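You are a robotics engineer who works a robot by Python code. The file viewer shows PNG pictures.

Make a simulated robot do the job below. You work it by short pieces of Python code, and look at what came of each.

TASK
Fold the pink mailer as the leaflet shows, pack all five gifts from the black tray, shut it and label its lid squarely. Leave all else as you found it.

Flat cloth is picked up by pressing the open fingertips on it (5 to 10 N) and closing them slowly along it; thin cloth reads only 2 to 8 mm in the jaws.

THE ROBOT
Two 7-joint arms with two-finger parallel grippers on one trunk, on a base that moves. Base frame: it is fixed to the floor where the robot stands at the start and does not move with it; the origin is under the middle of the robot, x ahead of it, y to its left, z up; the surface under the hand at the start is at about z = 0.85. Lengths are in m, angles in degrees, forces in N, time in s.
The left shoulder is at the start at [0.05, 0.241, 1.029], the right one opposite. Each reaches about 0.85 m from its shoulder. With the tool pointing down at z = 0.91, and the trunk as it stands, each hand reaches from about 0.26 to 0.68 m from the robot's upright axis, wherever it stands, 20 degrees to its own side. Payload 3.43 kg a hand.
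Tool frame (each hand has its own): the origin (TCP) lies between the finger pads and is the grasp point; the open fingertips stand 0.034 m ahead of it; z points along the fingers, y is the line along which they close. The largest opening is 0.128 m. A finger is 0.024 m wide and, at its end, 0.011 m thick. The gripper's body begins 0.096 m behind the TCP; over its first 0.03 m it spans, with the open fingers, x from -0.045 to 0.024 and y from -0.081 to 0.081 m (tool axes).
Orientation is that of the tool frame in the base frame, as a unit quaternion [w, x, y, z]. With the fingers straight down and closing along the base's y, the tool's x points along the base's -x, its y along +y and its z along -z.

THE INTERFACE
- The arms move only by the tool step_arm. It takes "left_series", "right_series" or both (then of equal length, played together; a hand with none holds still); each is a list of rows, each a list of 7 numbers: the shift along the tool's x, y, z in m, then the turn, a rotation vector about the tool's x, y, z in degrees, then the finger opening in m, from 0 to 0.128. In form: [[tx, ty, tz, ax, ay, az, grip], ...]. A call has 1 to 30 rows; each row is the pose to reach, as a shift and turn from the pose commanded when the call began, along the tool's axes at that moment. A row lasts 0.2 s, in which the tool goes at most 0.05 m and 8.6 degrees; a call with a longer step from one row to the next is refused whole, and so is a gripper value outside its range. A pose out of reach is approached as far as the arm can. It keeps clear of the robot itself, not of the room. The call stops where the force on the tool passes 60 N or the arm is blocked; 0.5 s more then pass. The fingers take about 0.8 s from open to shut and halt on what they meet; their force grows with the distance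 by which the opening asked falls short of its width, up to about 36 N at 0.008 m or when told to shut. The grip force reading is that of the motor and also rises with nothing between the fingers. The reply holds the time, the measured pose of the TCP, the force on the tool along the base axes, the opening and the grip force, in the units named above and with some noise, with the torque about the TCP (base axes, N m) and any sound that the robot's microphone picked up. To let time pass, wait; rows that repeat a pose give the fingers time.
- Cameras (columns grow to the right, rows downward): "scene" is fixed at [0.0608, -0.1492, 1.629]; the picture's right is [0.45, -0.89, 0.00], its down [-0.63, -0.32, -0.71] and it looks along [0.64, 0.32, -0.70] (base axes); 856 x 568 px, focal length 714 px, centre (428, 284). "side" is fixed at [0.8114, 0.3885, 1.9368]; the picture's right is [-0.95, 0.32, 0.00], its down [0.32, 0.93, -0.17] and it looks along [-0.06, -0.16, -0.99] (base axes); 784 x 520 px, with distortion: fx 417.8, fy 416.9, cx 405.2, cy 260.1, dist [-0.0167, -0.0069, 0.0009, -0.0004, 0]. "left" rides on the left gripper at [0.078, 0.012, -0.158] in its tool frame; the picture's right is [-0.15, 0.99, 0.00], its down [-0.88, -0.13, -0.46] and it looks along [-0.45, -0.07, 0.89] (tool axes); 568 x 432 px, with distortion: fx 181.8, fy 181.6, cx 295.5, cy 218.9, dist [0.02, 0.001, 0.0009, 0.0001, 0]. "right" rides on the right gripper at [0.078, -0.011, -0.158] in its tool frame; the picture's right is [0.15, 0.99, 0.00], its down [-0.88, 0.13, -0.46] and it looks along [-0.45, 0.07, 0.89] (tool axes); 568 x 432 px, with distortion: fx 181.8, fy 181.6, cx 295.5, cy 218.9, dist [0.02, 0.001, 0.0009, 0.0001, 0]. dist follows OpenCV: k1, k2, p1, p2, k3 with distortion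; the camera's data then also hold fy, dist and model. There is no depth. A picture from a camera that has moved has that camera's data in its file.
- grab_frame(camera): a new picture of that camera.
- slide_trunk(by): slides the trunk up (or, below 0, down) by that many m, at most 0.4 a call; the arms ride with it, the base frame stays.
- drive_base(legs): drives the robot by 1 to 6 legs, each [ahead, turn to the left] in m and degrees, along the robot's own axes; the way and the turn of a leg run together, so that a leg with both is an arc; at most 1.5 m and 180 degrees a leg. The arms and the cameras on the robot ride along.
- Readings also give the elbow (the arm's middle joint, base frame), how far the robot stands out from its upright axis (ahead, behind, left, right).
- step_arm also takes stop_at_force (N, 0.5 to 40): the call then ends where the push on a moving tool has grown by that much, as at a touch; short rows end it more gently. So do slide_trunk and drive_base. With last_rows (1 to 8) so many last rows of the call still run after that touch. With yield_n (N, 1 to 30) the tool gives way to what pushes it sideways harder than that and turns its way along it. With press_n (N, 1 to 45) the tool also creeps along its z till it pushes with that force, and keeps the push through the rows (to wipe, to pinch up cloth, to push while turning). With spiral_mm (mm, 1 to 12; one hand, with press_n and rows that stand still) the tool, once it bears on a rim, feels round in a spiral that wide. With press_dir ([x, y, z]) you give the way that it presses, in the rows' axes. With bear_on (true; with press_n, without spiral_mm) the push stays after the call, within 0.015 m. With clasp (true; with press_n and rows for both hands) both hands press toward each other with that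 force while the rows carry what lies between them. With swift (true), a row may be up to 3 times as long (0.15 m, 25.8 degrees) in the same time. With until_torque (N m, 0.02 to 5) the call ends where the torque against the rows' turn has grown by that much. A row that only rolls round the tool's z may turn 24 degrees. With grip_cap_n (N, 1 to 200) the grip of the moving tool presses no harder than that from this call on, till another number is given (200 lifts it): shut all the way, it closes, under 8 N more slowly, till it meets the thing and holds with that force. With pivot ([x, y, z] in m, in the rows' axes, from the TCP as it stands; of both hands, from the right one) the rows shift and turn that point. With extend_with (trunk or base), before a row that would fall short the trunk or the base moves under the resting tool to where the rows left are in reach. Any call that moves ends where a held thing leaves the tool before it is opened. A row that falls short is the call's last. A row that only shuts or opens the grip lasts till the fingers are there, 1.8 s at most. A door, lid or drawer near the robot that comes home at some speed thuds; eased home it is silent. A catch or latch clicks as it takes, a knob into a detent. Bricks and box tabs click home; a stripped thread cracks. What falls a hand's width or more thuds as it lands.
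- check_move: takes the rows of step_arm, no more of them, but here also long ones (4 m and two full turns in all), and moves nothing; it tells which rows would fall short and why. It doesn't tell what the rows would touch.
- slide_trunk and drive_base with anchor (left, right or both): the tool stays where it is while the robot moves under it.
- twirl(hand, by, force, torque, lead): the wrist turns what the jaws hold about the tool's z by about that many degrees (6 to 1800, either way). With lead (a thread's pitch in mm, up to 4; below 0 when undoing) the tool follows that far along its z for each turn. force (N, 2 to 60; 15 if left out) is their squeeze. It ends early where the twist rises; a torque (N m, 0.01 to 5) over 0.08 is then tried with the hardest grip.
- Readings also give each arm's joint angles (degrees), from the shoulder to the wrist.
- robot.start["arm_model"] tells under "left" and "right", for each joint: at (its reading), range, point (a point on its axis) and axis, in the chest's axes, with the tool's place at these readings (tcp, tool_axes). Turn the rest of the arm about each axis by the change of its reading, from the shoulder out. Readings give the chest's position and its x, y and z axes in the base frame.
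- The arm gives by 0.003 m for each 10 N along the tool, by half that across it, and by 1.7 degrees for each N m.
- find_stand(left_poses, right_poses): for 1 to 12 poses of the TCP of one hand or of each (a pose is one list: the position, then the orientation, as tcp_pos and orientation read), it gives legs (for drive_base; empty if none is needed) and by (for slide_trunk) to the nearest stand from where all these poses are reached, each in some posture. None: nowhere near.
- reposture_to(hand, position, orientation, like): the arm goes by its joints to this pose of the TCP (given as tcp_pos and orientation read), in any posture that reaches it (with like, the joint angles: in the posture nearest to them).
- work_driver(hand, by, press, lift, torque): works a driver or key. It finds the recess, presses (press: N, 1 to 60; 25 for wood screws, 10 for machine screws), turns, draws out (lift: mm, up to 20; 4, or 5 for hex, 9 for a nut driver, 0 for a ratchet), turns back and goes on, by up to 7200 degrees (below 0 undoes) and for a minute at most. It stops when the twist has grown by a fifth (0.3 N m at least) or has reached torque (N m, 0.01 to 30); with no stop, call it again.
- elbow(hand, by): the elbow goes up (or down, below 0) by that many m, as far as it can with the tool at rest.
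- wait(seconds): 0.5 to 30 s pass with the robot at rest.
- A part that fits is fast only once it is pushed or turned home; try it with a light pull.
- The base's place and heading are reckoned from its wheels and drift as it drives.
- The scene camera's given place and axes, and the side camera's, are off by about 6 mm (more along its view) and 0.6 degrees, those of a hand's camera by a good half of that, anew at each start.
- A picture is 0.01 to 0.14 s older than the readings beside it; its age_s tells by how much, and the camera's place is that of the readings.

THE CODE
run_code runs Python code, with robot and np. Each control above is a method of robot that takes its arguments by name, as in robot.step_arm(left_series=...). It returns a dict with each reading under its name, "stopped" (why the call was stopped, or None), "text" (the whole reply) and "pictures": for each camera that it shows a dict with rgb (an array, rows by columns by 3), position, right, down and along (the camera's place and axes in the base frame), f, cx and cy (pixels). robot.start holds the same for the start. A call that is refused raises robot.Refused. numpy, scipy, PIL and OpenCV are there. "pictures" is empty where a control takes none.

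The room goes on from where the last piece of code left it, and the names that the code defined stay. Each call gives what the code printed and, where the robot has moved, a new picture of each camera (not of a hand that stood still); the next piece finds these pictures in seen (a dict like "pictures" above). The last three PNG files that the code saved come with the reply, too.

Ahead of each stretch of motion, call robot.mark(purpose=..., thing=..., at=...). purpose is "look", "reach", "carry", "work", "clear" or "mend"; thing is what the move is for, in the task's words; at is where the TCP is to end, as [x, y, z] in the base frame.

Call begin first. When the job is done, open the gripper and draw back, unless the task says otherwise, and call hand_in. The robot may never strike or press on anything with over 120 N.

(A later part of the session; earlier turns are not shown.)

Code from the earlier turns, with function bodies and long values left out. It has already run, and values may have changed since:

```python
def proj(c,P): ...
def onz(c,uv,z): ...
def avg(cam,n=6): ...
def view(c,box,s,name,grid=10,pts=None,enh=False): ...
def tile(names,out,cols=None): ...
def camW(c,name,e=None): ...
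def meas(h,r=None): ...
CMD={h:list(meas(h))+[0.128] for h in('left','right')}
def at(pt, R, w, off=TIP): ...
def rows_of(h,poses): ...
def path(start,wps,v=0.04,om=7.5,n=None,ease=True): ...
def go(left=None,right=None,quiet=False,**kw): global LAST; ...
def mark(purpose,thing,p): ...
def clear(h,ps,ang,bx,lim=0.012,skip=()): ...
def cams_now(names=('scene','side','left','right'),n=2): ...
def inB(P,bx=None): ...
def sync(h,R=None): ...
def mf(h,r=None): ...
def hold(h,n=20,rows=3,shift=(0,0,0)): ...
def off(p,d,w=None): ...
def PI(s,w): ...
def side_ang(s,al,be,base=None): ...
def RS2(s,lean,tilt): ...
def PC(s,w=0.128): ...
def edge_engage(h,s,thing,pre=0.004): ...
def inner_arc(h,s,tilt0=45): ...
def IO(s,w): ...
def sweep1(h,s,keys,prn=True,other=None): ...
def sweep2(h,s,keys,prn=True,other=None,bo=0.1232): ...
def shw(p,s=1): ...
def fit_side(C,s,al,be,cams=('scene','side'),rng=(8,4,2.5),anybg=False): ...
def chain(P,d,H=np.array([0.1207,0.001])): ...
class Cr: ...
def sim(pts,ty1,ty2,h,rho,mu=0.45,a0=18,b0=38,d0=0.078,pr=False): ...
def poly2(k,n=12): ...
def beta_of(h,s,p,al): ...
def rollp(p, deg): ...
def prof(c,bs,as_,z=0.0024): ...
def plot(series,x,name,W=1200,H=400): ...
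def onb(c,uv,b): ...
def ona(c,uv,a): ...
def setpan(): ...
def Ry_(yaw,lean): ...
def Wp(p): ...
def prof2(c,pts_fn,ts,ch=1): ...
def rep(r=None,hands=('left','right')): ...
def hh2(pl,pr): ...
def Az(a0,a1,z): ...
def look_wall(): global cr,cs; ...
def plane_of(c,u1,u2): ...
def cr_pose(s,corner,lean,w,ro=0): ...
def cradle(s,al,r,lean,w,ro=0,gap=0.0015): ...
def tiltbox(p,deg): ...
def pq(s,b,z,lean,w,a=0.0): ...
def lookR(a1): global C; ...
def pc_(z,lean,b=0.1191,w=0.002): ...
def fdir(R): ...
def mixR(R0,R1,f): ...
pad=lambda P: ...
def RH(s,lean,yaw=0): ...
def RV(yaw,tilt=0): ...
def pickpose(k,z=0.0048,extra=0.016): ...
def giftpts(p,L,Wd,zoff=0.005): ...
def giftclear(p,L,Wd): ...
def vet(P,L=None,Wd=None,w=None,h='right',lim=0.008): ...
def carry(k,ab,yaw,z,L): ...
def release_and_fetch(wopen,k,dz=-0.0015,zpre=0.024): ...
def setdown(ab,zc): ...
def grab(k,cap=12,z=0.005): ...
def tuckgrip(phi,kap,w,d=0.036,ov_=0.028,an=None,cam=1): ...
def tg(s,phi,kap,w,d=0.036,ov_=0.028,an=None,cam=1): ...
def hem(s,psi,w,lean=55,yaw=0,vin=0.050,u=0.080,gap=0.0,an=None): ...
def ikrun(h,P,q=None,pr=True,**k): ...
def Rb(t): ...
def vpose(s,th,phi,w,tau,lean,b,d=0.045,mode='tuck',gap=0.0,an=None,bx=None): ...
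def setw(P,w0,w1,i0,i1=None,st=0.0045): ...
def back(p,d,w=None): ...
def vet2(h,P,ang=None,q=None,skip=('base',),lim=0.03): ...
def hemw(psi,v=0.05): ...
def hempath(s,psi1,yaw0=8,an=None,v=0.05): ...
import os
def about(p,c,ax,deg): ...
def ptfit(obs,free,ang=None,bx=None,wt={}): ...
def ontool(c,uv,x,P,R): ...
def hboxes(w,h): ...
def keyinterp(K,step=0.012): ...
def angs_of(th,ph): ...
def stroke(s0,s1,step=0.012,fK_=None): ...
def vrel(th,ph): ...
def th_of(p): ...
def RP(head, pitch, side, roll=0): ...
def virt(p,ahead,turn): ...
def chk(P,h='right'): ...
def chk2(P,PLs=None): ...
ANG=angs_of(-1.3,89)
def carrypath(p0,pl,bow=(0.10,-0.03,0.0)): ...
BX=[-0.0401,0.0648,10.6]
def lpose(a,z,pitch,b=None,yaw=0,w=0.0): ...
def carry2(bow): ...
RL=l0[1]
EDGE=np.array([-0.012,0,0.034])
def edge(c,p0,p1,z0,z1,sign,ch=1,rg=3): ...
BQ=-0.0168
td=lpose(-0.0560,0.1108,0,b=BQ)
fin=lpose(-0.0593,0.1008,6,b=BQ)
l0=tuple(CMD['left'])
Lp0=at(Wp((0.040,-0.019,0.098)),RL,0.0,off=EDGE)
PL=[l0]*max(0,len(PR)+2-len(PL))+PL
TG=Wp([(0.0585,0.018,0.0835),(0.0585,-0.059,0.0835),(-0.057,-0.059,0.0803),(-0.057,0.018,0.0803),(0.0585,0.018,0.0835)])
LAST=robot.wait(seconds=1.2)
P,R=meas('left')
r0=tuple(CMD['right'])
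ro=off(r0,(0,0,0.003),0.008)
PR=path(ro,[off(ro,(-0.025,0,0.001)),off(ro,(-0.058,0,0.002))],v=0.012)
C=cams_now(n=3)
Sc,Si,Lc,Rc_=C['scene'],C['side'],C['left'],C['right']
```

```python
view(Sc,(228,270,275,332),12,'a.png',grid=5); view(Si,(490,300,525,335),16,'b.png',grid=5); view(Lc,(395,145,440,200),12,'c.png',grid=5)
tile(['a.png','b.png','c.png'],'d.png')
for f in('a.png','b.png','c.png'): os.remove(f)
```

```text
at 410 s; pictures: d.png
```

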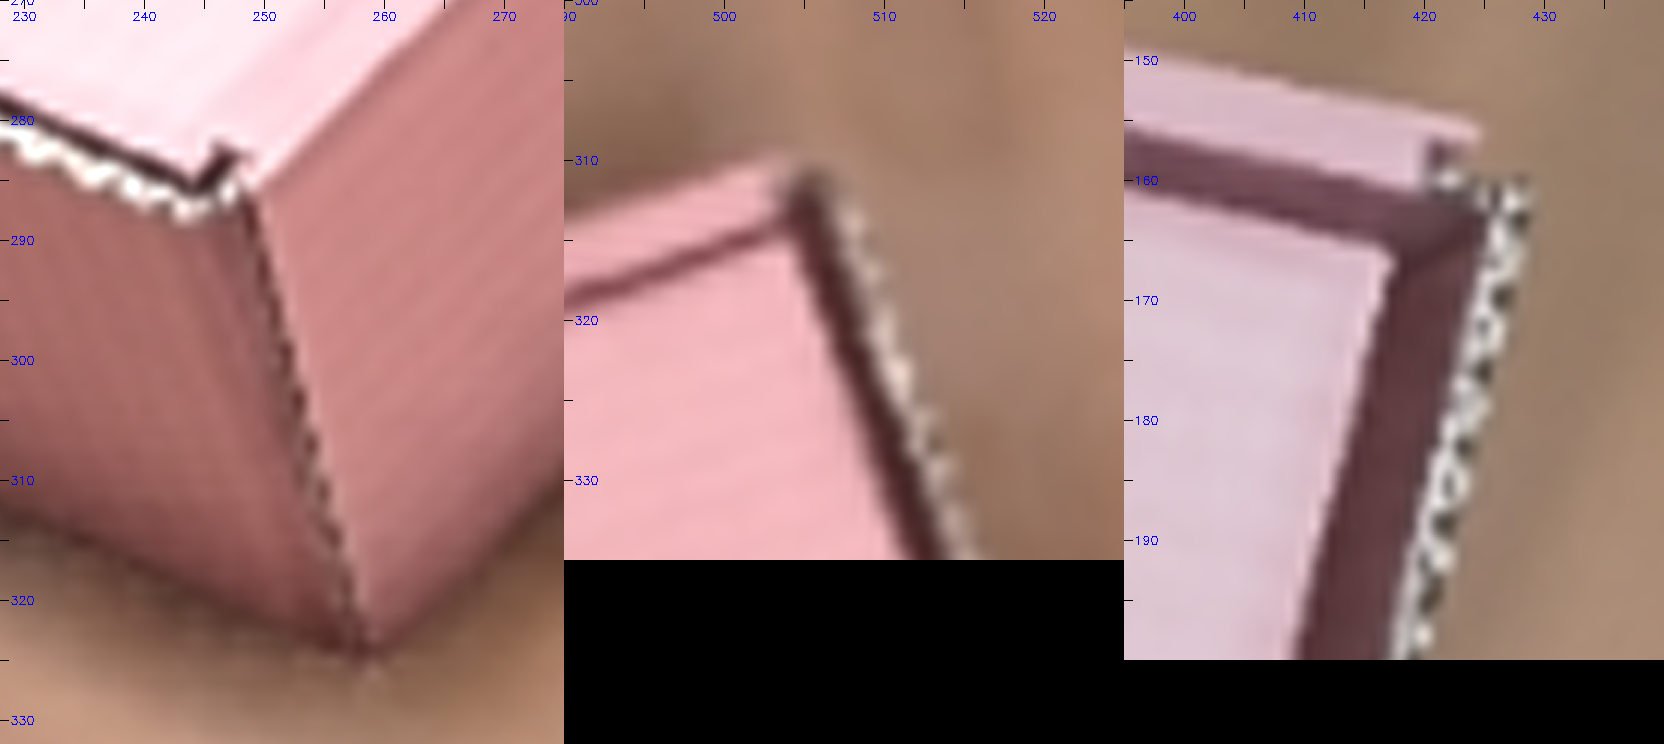

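```python
print('front wall top a',inB(onz(Lc,(427.3,162),0.082)[0])*1e3,'side wall corner',inB(onz(Lc,(424.3,156.2),0.084)[0])*1e3)
P,R=meas('left'); zc=inB(P+R@EDGE)[2]; bq=inB(P+R@EDGE)[1]; sync('left'); sync('right')
l0=tuple(CMD['left']); e0=inB(l0[0]+l0[1]@EDGE); print(e0*1e3)
def dab(a,dz): return at(Wp((a,bq,zc-(0.0395-a)*0.028+dz)),RL,0.0,off=EDGE)
def hop(a0,a1): return [dab(a0,0.003),dab(a0+0.25*(a1-a0),0.009),dab(a0+0.75*(a1-a0),0.010),dab(a1,0.005),dab(a1,0.0),dab(a1,-0.003),dab(a1,-0.0045),dab(a1,-0.0045),dab(a1,-0.0045),dab(a1,-0.0045)]
PL=hop(0.0395,0.0)
r0=tuple(CMD['right']); Rr=RP(8,8,-1)
Rend=at((-0.165,-0.17,0.16),Rr,0.0085)
PR=setw(path(r0,[Rend],v=0.028),0.0085,0.07,1)
n=max(len(PL),len(PR)); PL+= [PL[-1]]*(n-len(PL)); PR+=[PR[-1]]*(n-len(PR))
print(n,min(hh2(a,b) for a,b in zip(PL,PR)),min([c[0][2] for c in (clear('right',p,ANG,BX,lim=0.08,skip=('base',)) for p in PR) if c]))
r=robot.check_move(right_series=rows_of('right',PR),left_series=rows_of('left',PL)); print(r['text'])
assert 'every row' in r['text']
mark('work','label',PL[-1])
go(left=PL,right=PR,quiet=True); rep()
f1=mf('left')[2]
PL=hop(0.0,-0.039)
mark('work','label',PL[-1])
go(left=PL,quiet=True); rep(hands=('left',))
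P,R=meas('left'); print(inB(P+R@EDGE)*1e3)
```

```text
front wall top a [ -86.0399 -117.3039   82.    ] side wall corner [ -80.5506 -122.2166   84.    ]
[ 40.9597 -19.4369  80.2809]
10 78 18.8
right hand would fall short: row 8, 9, 10 (row 8: joint 4 at its end (1 is at the shoulder); short by 0.018 m and 1.0 degrees; the last pose is in reach with the trunk moved by 0.1 m; with extend_with the robot looks for a place from which the rows are in reach)
Traceback (most recent call last):
  File "code209", line 13, in <module>
    assert 'every row' in r['text']
           ^^^^^^^^^^^^^^^^^^^^^^^^
AssertionError
at 410 s; pictures: scene, side
```

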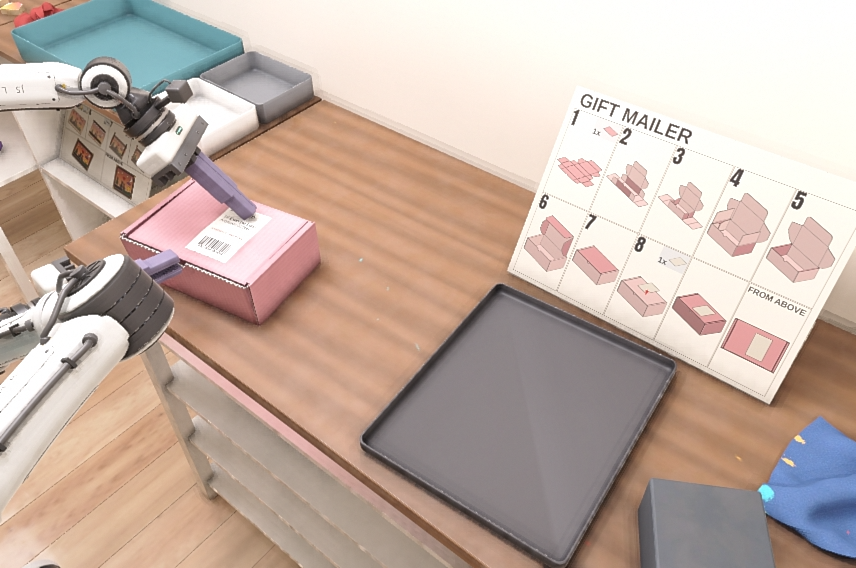

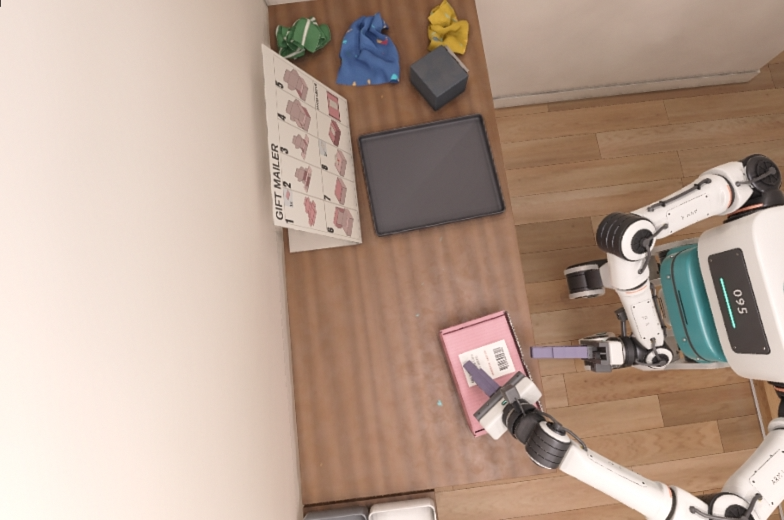

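```python
r0=tuple(CMD['right']); Rn=r0[1]; CO=np.array([-0.012,0.00425,0.034]); OFFR=np.array([0.0043,-0.003,-0.0014])
def npose(a,z=0.0785,b=-0.024): return at(Wp(np.array([a,b,z])-OFFR),Rn,0.0085,off=CO)
print(inB(r0[0]+Rn@CO)*1e3+OFFR*1e3)
P1=path(r0,[npose(-0.0965,0.085,-0.020),npose(-0.0925)],v=0.009)
P2=[npose(a) for a in(-0.0895,-0.0865,-0.084,-0.082,-0.080,-0.0785,-0.077,-0.077)]
r=robot.check_move(right_series=rows_of('right',P1+P2)); print(r['text']); assert 'every row' in r['text']
mark('work','front wall of the mailer',P2[-1])
go(right=P1+P2,quiet=True,stop_at_force=7); rep()
P,R=meas('right'); print(inB(P+R@CO)*1e3+OFFR*1e3)
C=cams_now(('scene','side','left'),n=3); Sc,Si,Lc=C['scene'],C['side'],C['left']
view(Sc,(228,270,275,332),10,'a.png',grid=5); view(Lc,(385,145,440,245),7,'c.png',grid=5)
tile(['a.png','c.png'],'d.png')
for f in('a.png','c.png'): os.remove(f)
```

```text
[-94.6674  -4.9813  97.7088]
every row is in reach
t 413.3 stopped: None
  left tip [ 8.2 44.5 91.2] F [-0.8 -0.1  7.3] M [-0.02 -0.05 -0.01] w 0.0 24.5 dev [-0.8 -0.1 -0.3] [-1.1 -0.3 -0. ] q [ 108   23 -114   64  -51   50  -28]
  right tip [-117.5   16.6   86.1] F [-2.2 -0.6  2.8] M [ 0.03 -0.01 -0.01] w 0.0082 0.1 dev [ 0.6 -0.4 -0.4] [ 0.3 -0.8 -0.1] q [  95  -10 -122  103   19 -111   37]
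  > left_still pressing with: 7
[-77.6121 -24.6535  80.1577]
at 413 s; pictures: scene, right, side, d.png
```

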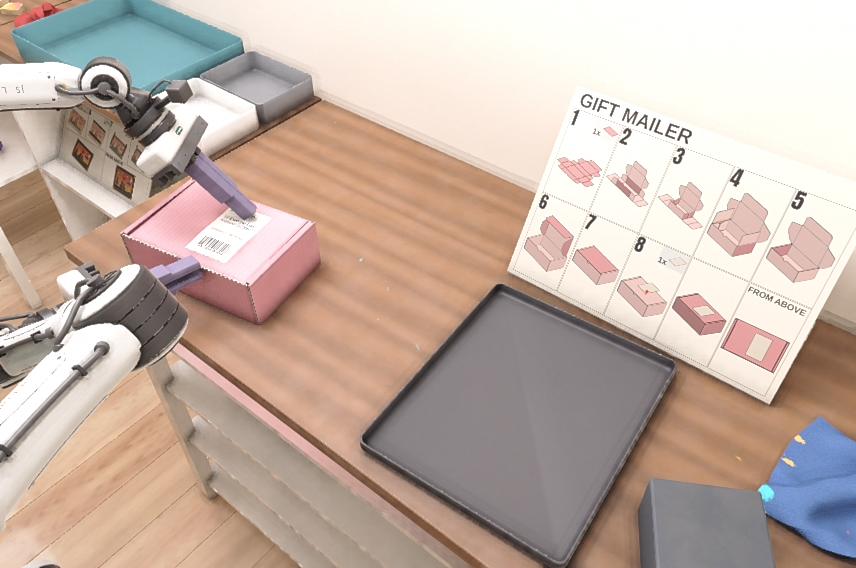

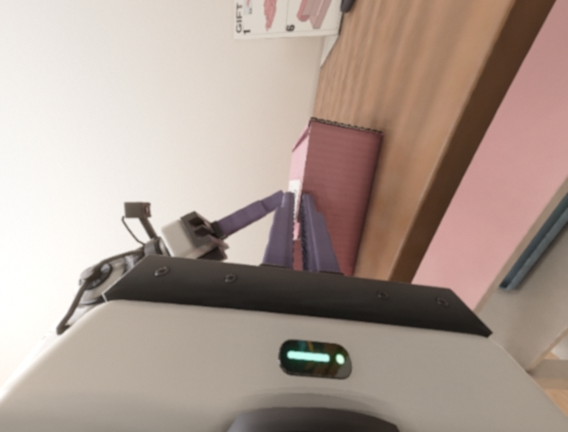

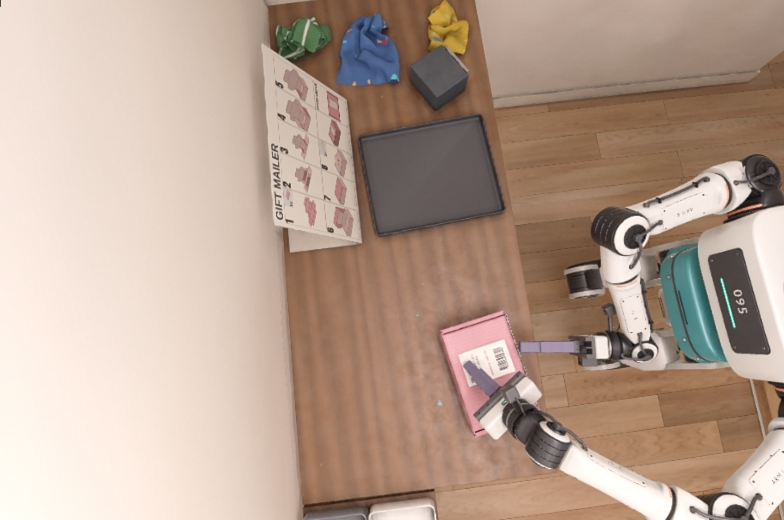

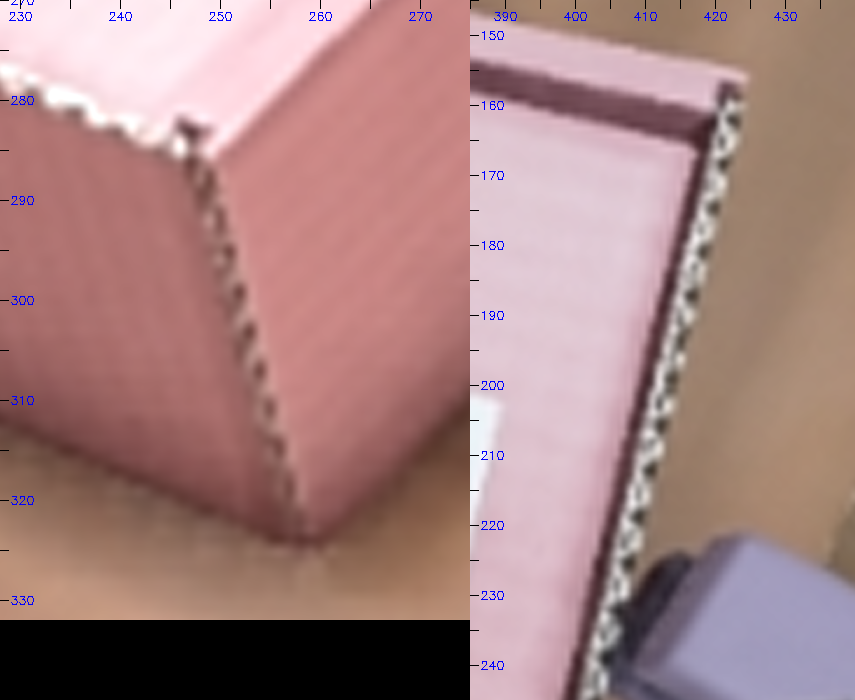

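```python
sync('left')
PL=hop(0.0395,0.0)
r0=tuple(CMD['right']); Rr=RP(4,6,-1)
wp=[off(r0,(-0.016,0,0.004)),at((-0.135,-0.03,0.135),mixR(r0[1],Rr,0.35),0.0085),at((-0.105,-0.20,0.19),Rr,0.0085)]
PR=setw(path(r0,wp,v=0.028),0.0085,0.07,4)
PL=[tuple(CMD['left'])]*2+PL
n=max(len(PL),len(PR)); PL+= [PL[-1]]*(n-len(PL)); PR+=[PR[-1]]*(n-len(PR))
print(n,min(hh2(a,b) for a,b in zip(PL,PR)),[c[0][2] for c in (clear('right',p,dict(ANG,front=91),BX,lim=0.08,skip=('base',)) for p in PR) if c])
r=robot.check_move(right_series=rows_of('right',PR),left_series=rows_of('left',PL)); print(r['text'])
assert 'every row' in r['text']
mark('work','label',PL[-1])
go(left=PL,right=PR,quiet=True); rep()
PL=hop(0.0,-0.039)
mark('work','label',PL[-1])
go(left=PL,quiet=True); rep(hands=('left',))
P,R=meas('left'); print(inB(P+R@EDGE)*1e3)
```

```text
12 90 [8.6, 18.3, 28.1, 44.8, 53.6, 61.4, 66.6, 77.3]
every row is in reach
t 416.2 stopped: None
  left tip [-31.8  35.6  91.5] F [-0.6  1.   9. ] M [ 0.05 -0.02  0.01] w 0.0 24.9 dev [-0.8 -1.4  0.7] [-1.2 -0.4 -0.1] q [ 112   28 -117   77  -55   45  -19]
  right tip [-106.6 -201.7  188.7] F [-0.1  0.4 -0.6] M [-0.01  0.01 -0.02] w 0.0701 0.1 dev [-1.6 -1.6 -1.6] [ 0.3 -0.4 -0.2] q [ 116   50 -129  141   -1  -82   24]
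t 418.3 stopped: None
  left tip [-70.1  28.8  89. ] F [-2.   1.   7.1] M [-0.03  0.03  0.  ] w 0.0 23.9 dev [-0.3 -1.   0.3] [-1.2 -0.4 -0. ] q [ 117   31 -121   89  -58   40  -12]
  > left_mean force: [-1.29, 1.35, 7.06]
  > right_mean force: [0.03, -0.36, 0.27]
[-40.1033 -21.0426  81.8757]
at 418 s; pictures: scene, right, left, side
```

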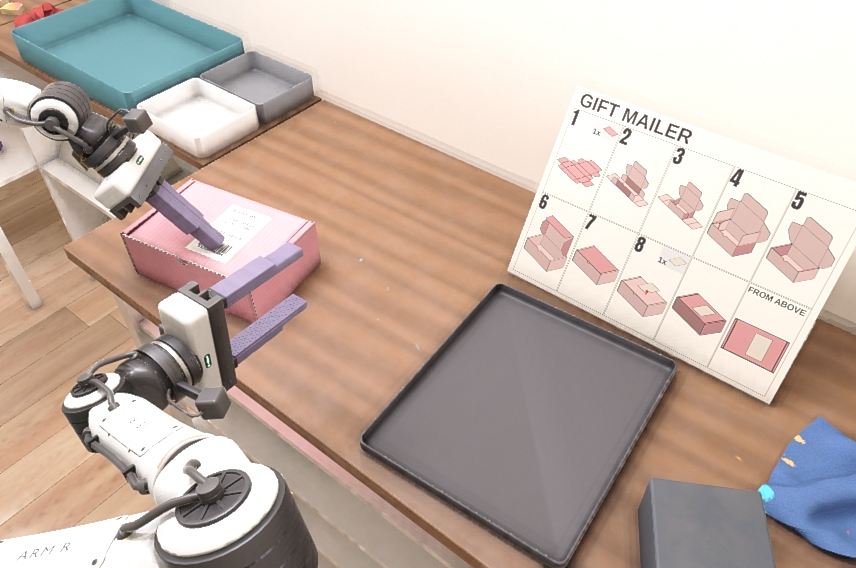

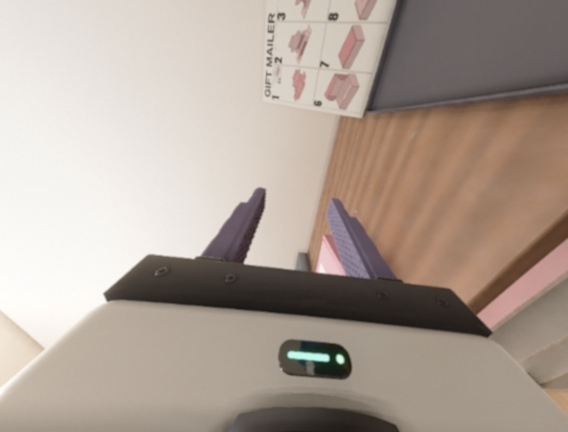

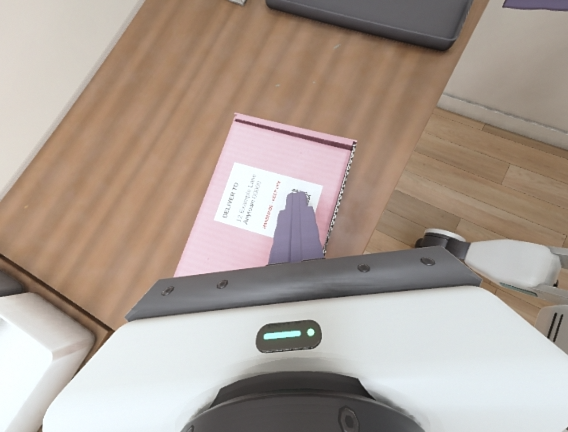

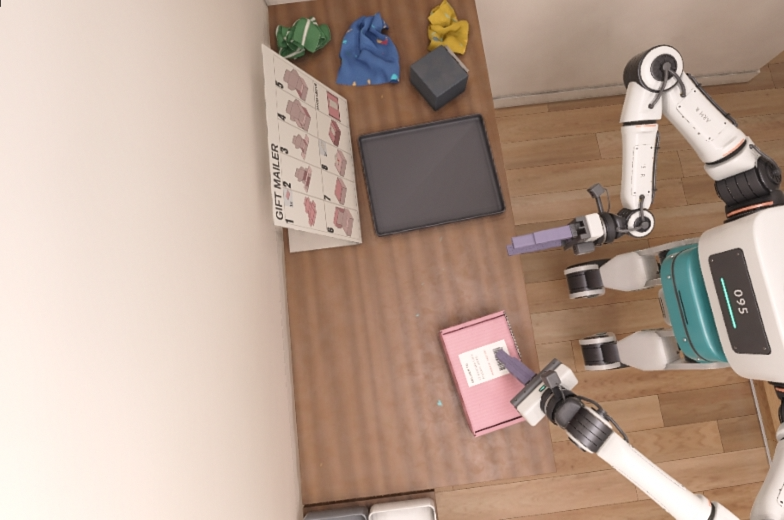

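```python
def lab_vs_lid(Sc,Si):
    o={}
    for nm,p0,p1,z0,z1,sg,rg in(('label far',(0.0585,-0.059),(0.0585,0.018),.0835,.0835,-1,3),('lid back',(0.079,-0.11),(0.079,0.11),.084,.084,-1,3),('label right',(0.0585,-0.059),(-0.057,-0.059),.0835,.0803,1,3),('lid right',(0.077,-0.112),(-0.077,-0.112),.084,.080,1,1.6)):
        u=proj(Si,Wp([(*p0,z0),(*p1,z1)])); o[nm]=edge(Si,u[0],u[1],z0,z1,sg,rg=rg)
    return o
Sc0=camW(avg('scene',4),'scene'); Si0=camW(avg('side',6),'side'); print(lab_vs_lid(Sc0,Si0))
l0=tuple(CMD['left'])
PL=[off(l0,(d,0,d*0.028)) for d in(0.0015,0.0035,0.0055,0.007,0.007)]
mark('work','label',PL[-1])
go(left=PL,quiet=True); rep(hands=('left',))
P,R=meas('left'); print(inB(P+R@EDGE)*1e3)
Sc=camW(avg('scene',4),'scene'); Si=camW(avg('side',6),'side'); print(lab_vs_lid(Sc,Si))
view(Sc0,(170,190,290,290),6,'a.png',pts=[proj(Sc,TG)]); view(Sc,(170,190,290,290),6,'b.png',pts=[proj(Sc,TG)]); tile(['a.png','b.png'],'c.png')
for f in('a.png','b.png'): os.remove(f)
```

```text
{'label far': (array([ 57.9, -20.3,  83.5]), 0.42), 'lid back': (array([79.9,  1.5, 84. ]), 0.04), 'label right': (array([  1. , -60.1,  81.9]), 0.18), 'lid right': (array([   0.4, -112.1,   82. ]), -0.14)}
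t 419.4 stopped: None
  left tip [-61.6  29.   87.6] F [-3.2  1.   7.1] M [-0.1   0.01 -0.05] w 0.0 24.2 dev [ 2.3 -2.2 -1.2] [-1.1 -0.2 -0.1] q [ 116   30 -120   87  -58   41  -13]
[-31.7986 -22.4218  80.5398]
{'label far': (array([ 63.7, -20.3,  83.5]), 0.6), 'lid back': (array([85.4,  1.5, 84. ]), 0.03), 'label right': (array([  1. , -60.1,  81.9]), 0.12), 'lid right': (array([   0.4, -112.1,   82. ]), -0.15)}
at 419 s; pictures: scene, left, side, c.png
```

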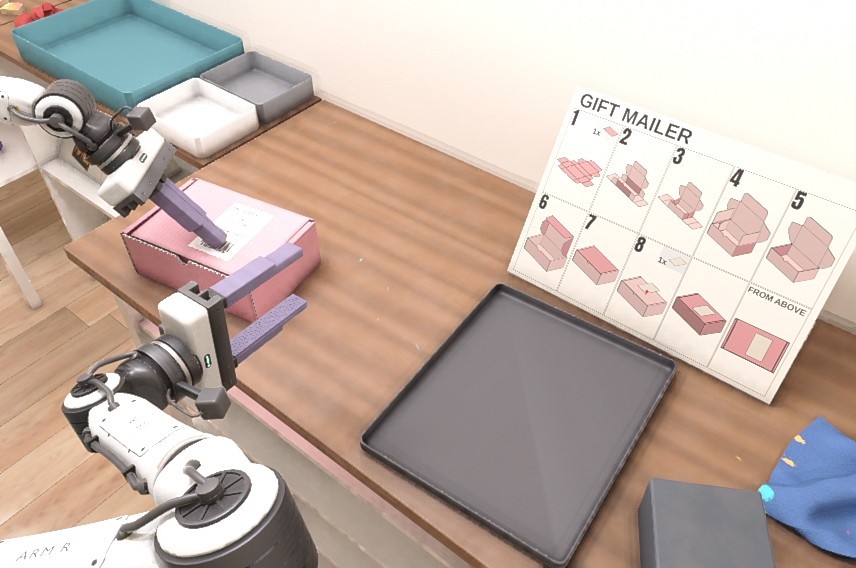

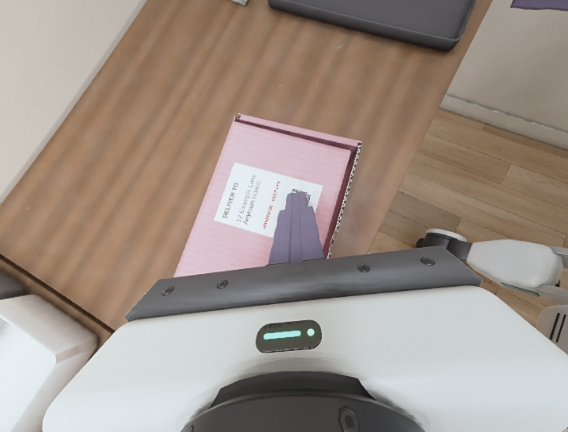

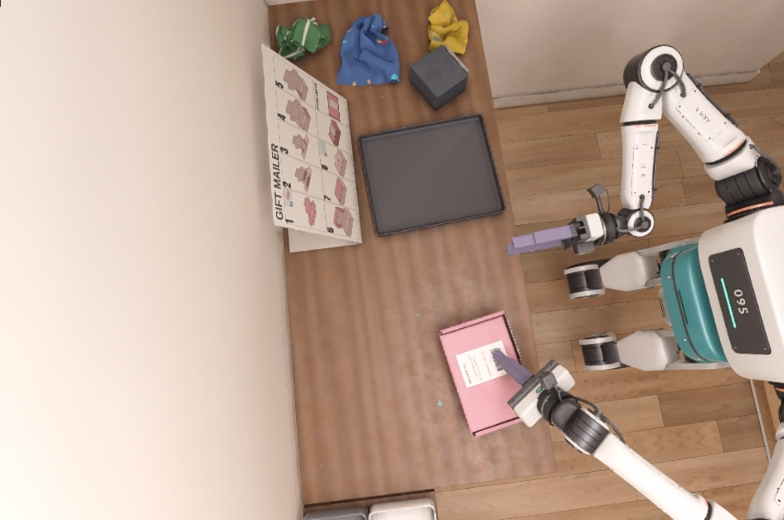

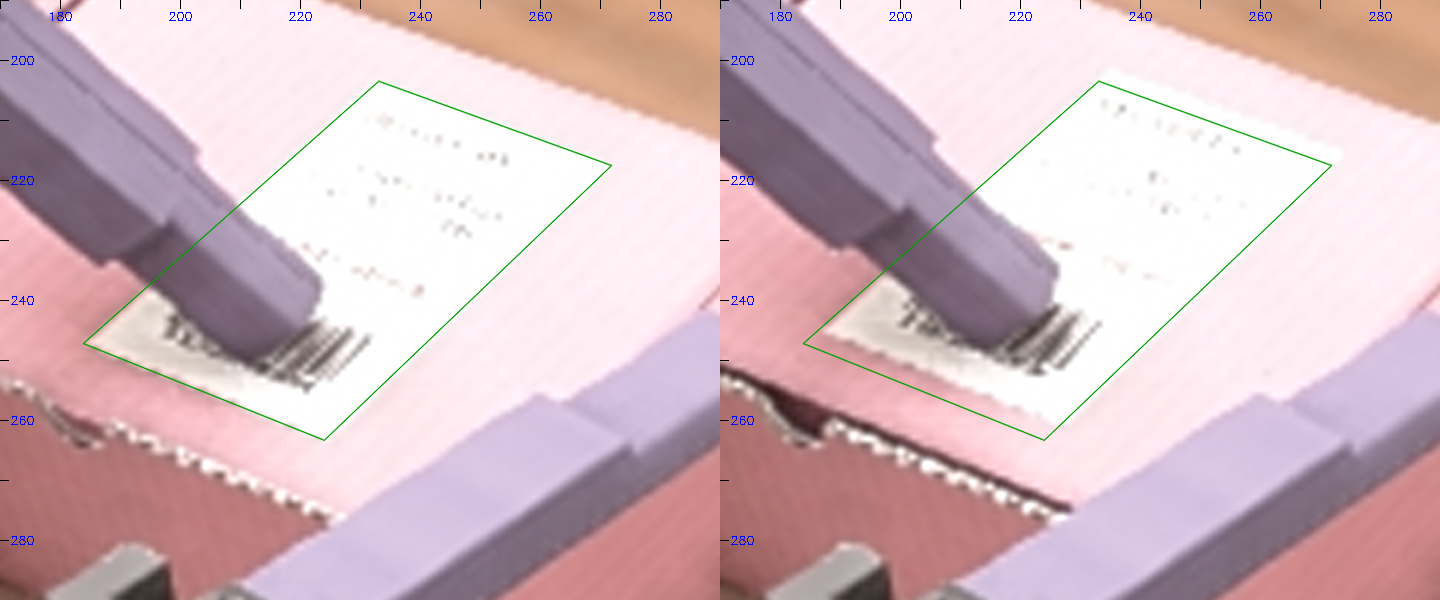

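```python
l0=tuple(CMD['left'])
PL=[off(l0,(-d,0.0001*i,-d*0.028)) for i,d in enumerate((0.002,0.0045,0.007,0.0085,0.0085))]
mark('mend','mailer lid',PL[-1])
go(left=PL,quiet=True); rep(hands=('left',))
P,R=meas('left'); print(inB(P+R@EDGE)*1e3)
Sc=camW(avg('scene',4),'scene'); Si=camW(avg('side',6),'side'); Lc=camW(avg('left',3),'left'); print(lab_vs_lid(Sc,Si))
view(Si,(430,300,555,445),6.5,'a.png'); view(Lc,(170,100,380,280),5,'b.png')
```

```text
t 420.5 stopped: None
  left tip [-67.3  28.7  89. ] F [ 3.4 -0.6  5.8] M [-0.04 -0.14  0.03] w 0.0 24.5 dev [ 1.1 -0.3  1. ] [-1.4 -0.8  0. ] q [ 117   31 -121   89  -59   40  -11]
[-37.3506 -21.7505  81.8473]
{'label far': (array([ 59.5, -20.3,  83.5]), 0.72), 'lid back': (array([81.4,  1.5, 84. ]), -0.11), 'label right': (array([  1. , -60.1,  81.9]), 0.18), 'lid right': (array([   0.4, -112.1,   82. ]), -0.13)}
at 421 s; pictures: scene, left, side, a.png, b.png
```

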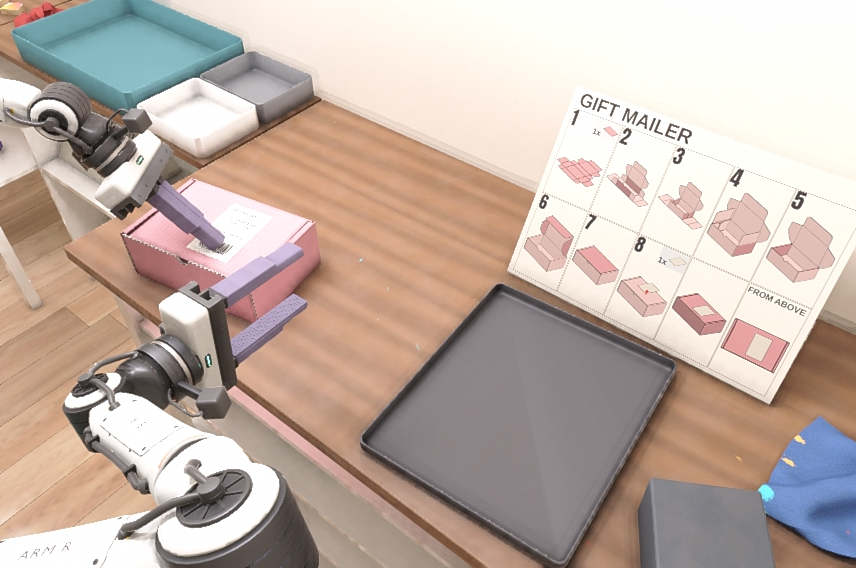

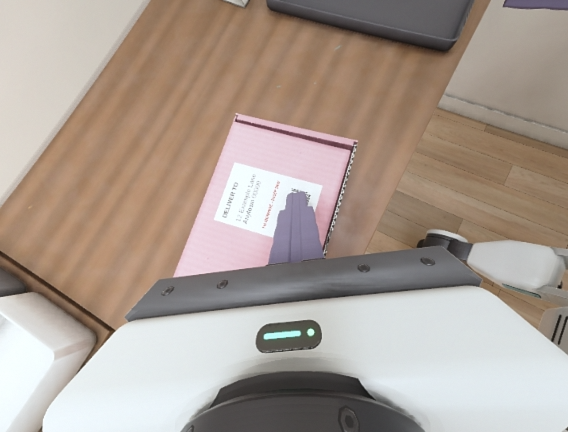

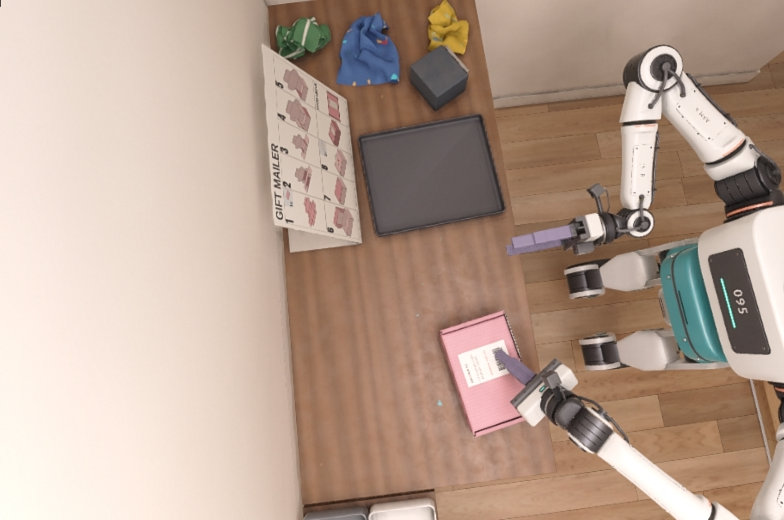

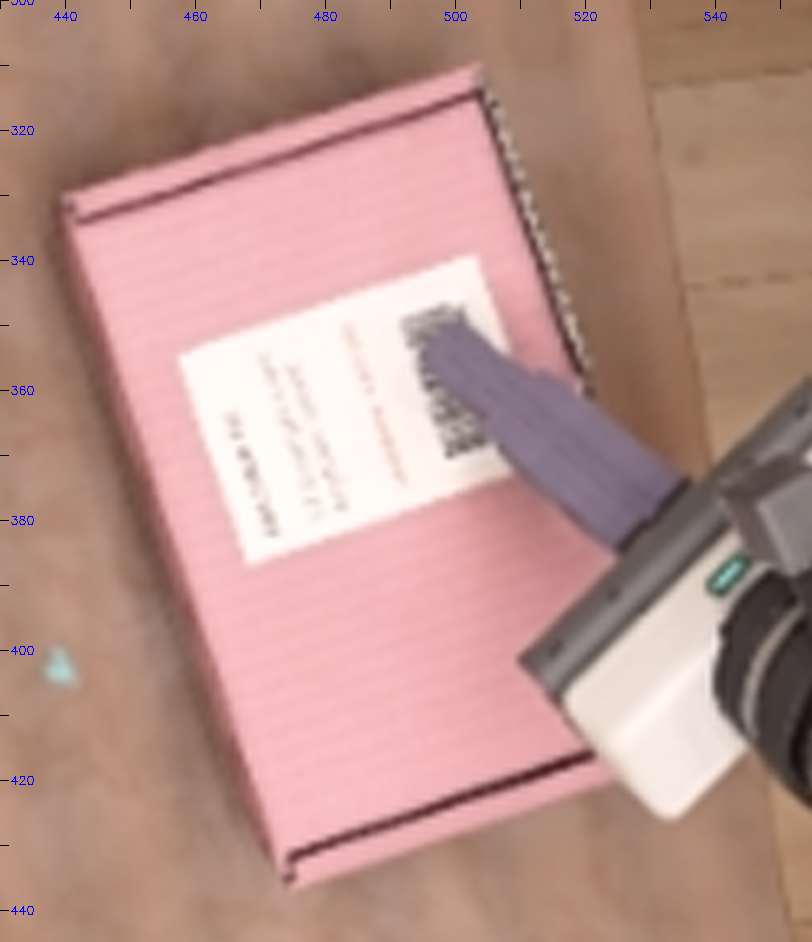

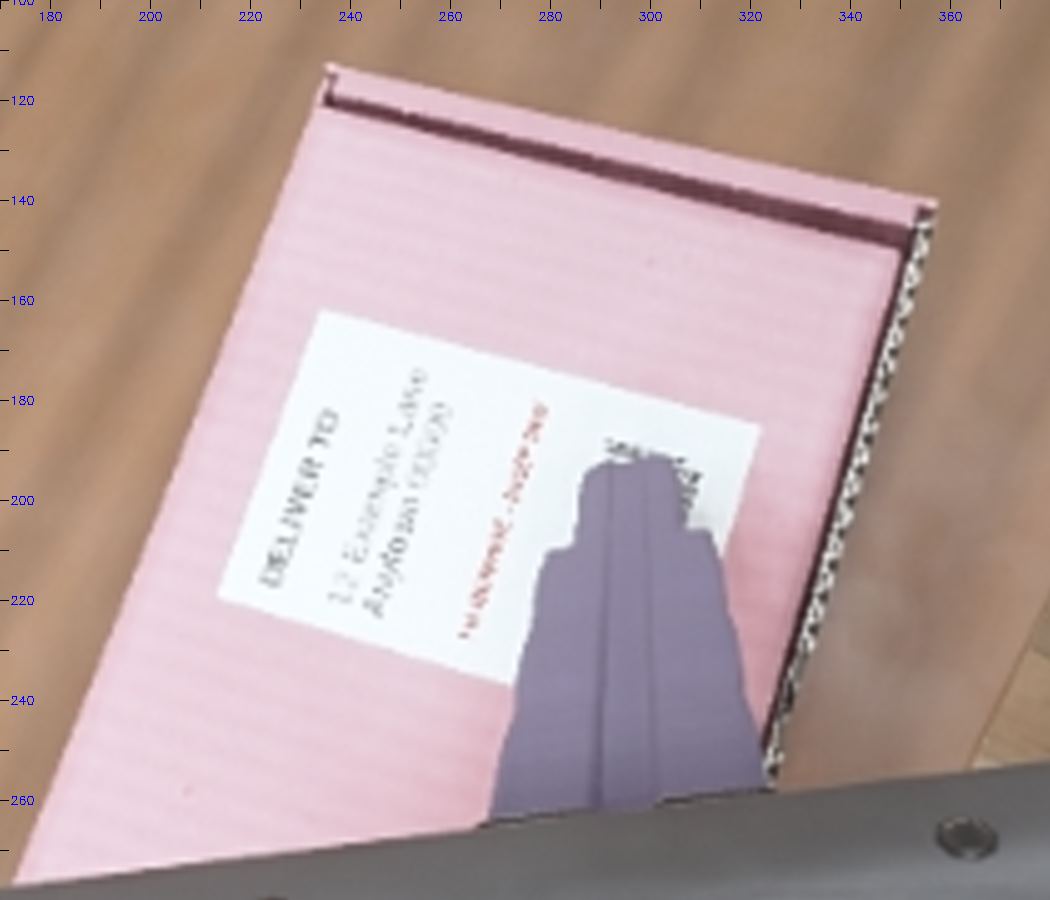

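```python
l0=tuple(CMD['left'])
Lend=at((-0.13,0.20,0.21),RL,0.0)
PL=setw(path(l0,[off(l0,(0.002,0,0.014)),off(l0,(-0.005,0.025,0.055)),Lend],v=0.03),0.0,0.07,3)
r=robot.check_move(left_series=rows_of('left',PL)); print(r['text']); assert 'every row' in r['text']
mark('clear','label',Lend)
go(left=PL,quiet=True); rep()
Sc0=camW(avg('scene',3),'scene'); Si0=camW(avg('side',5),'side'); print(lab_vs_lid(Sc0,Si0))
LAST=robot.wait(seconds=4)
C=cams_now(n=5); Sc,Si,Lc,Rc_=C['scene'],C['side'],C['left'],C['right']; print(lab_vs_lid(Sc,Si))
view(Sc,(110,170,330,335),4.6,'a.png'); view(Si,(430,300,555,445),6.5,'b.png'); view(Lc,(210,20,380,220),4.5,'c.png')
```

```text
every row is in reach
t 423.0 stopped: None
  left tip [-130.9  201.4  205.3] F [ 0.1  0.5 -0.2] M [ 0.04  0.01 -0.03] w 0.0698 0.1 dev [-0.9  2.  -5. ] [-1.1  0.1 -0.1] q [ 133   57 -118   93  -52   66  -27]
  right tip [-105.2 -202.2  189.4] F [0.3 0.2 0.2] M [-0.    0.01 -0.06] w 0.0701 0.1 dev [-0.3 -2.1 -0.9] [ 0.4 -0.4 -0.3] q [ 116   50 -129  141   -1  -82   24]
{'label far': (array([ 59.2, -20.3,  83.5]), 0.62), 'lid back': (array([81.2,  1.5, 84. ]), -0.08), 'label right': (array([  1. , -60.1,  81.9]), 0.22), 'lid right': (array([   0.4, -112.1,   82. ]), -0.15)}
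{'label far': (array([ 59.2, -20.3,  83.5]), 0.61), 'lid back': (array([81.2,  1.5, 84. ]), -0.08), 'label right': (array([  1. , -60.1,  81.9]), 0.22), 'lid right': (array([   0.4, -112.1,   82. ]), -0.16)}
at 427 s; pictures: scene, left, side, a.png, b.png, c.png
```

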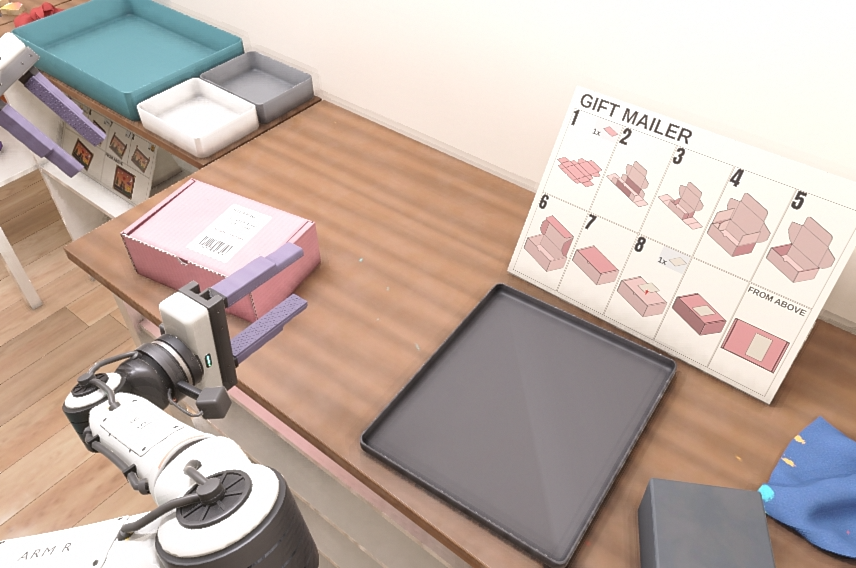

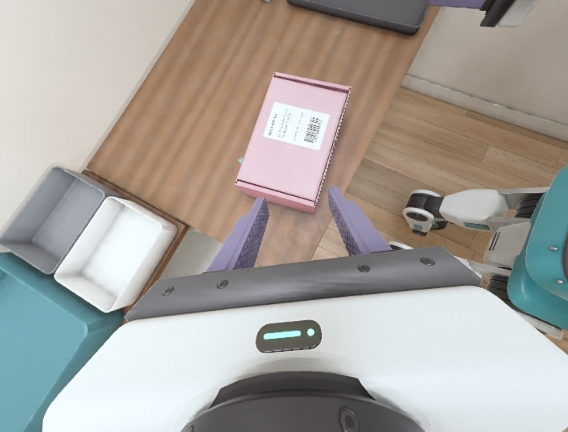

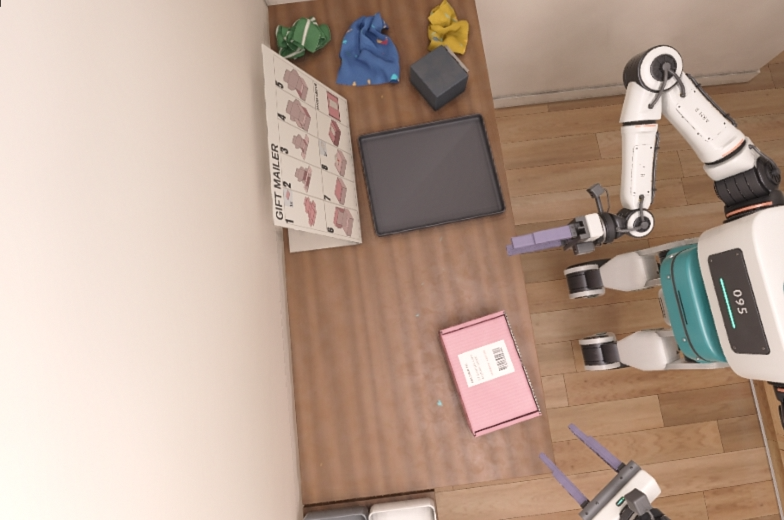

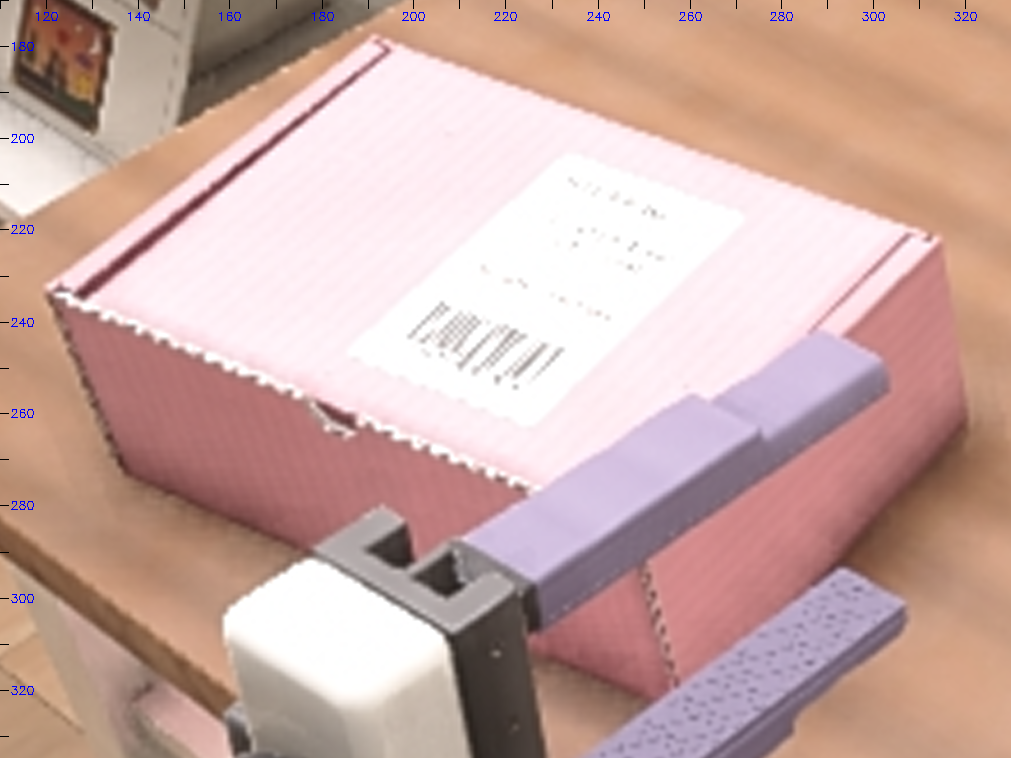

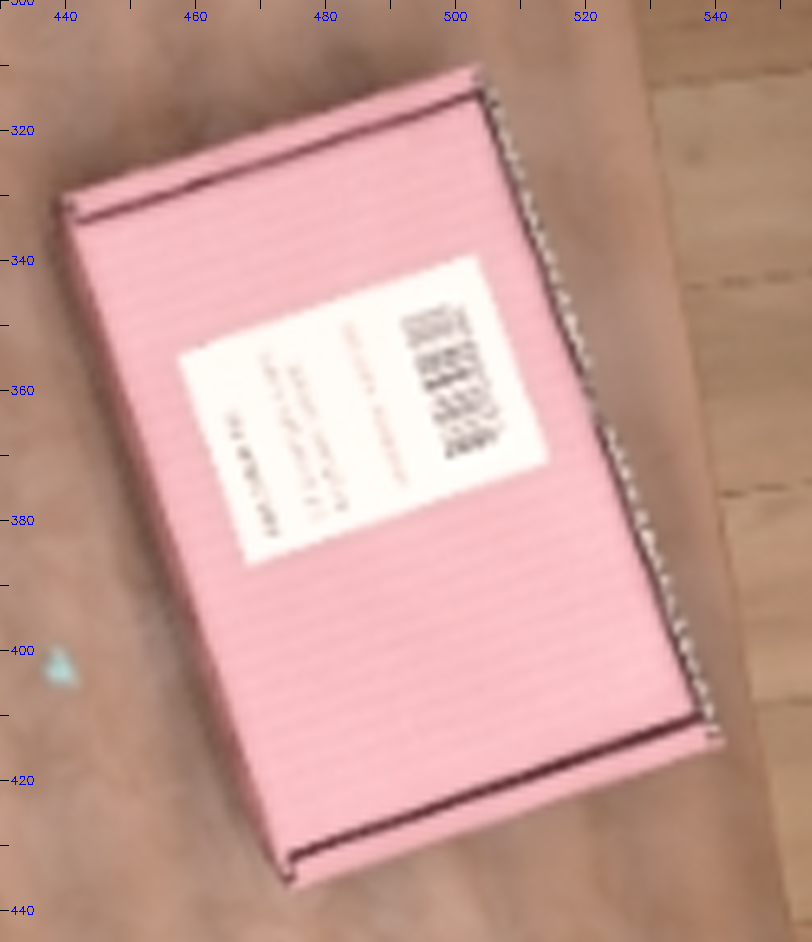

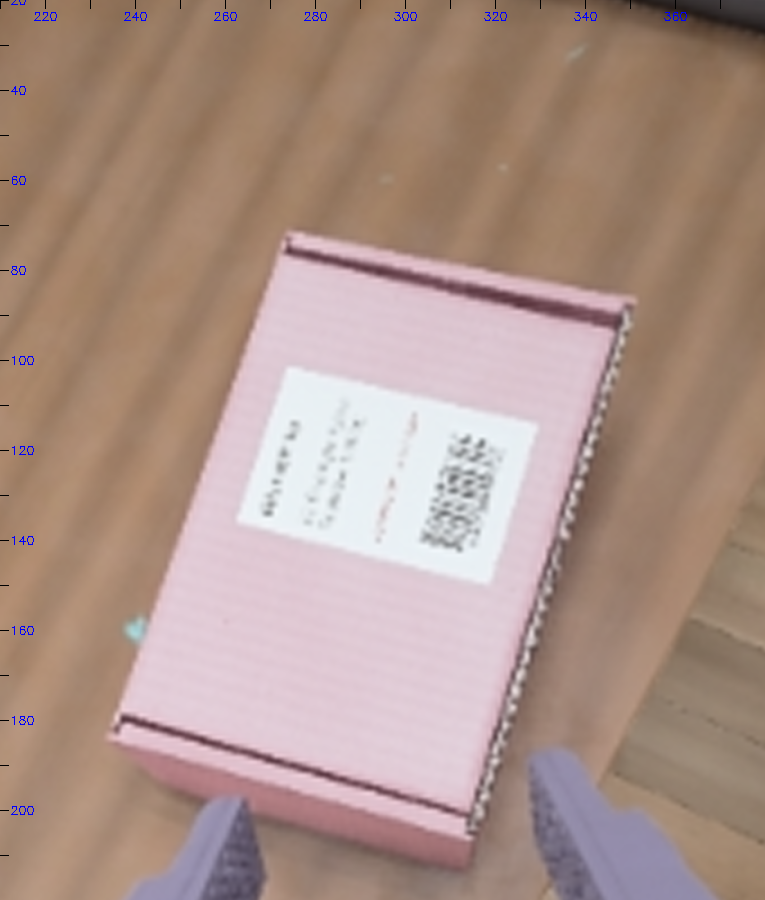

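Request:
hand_in()

```text
Handed in.
```

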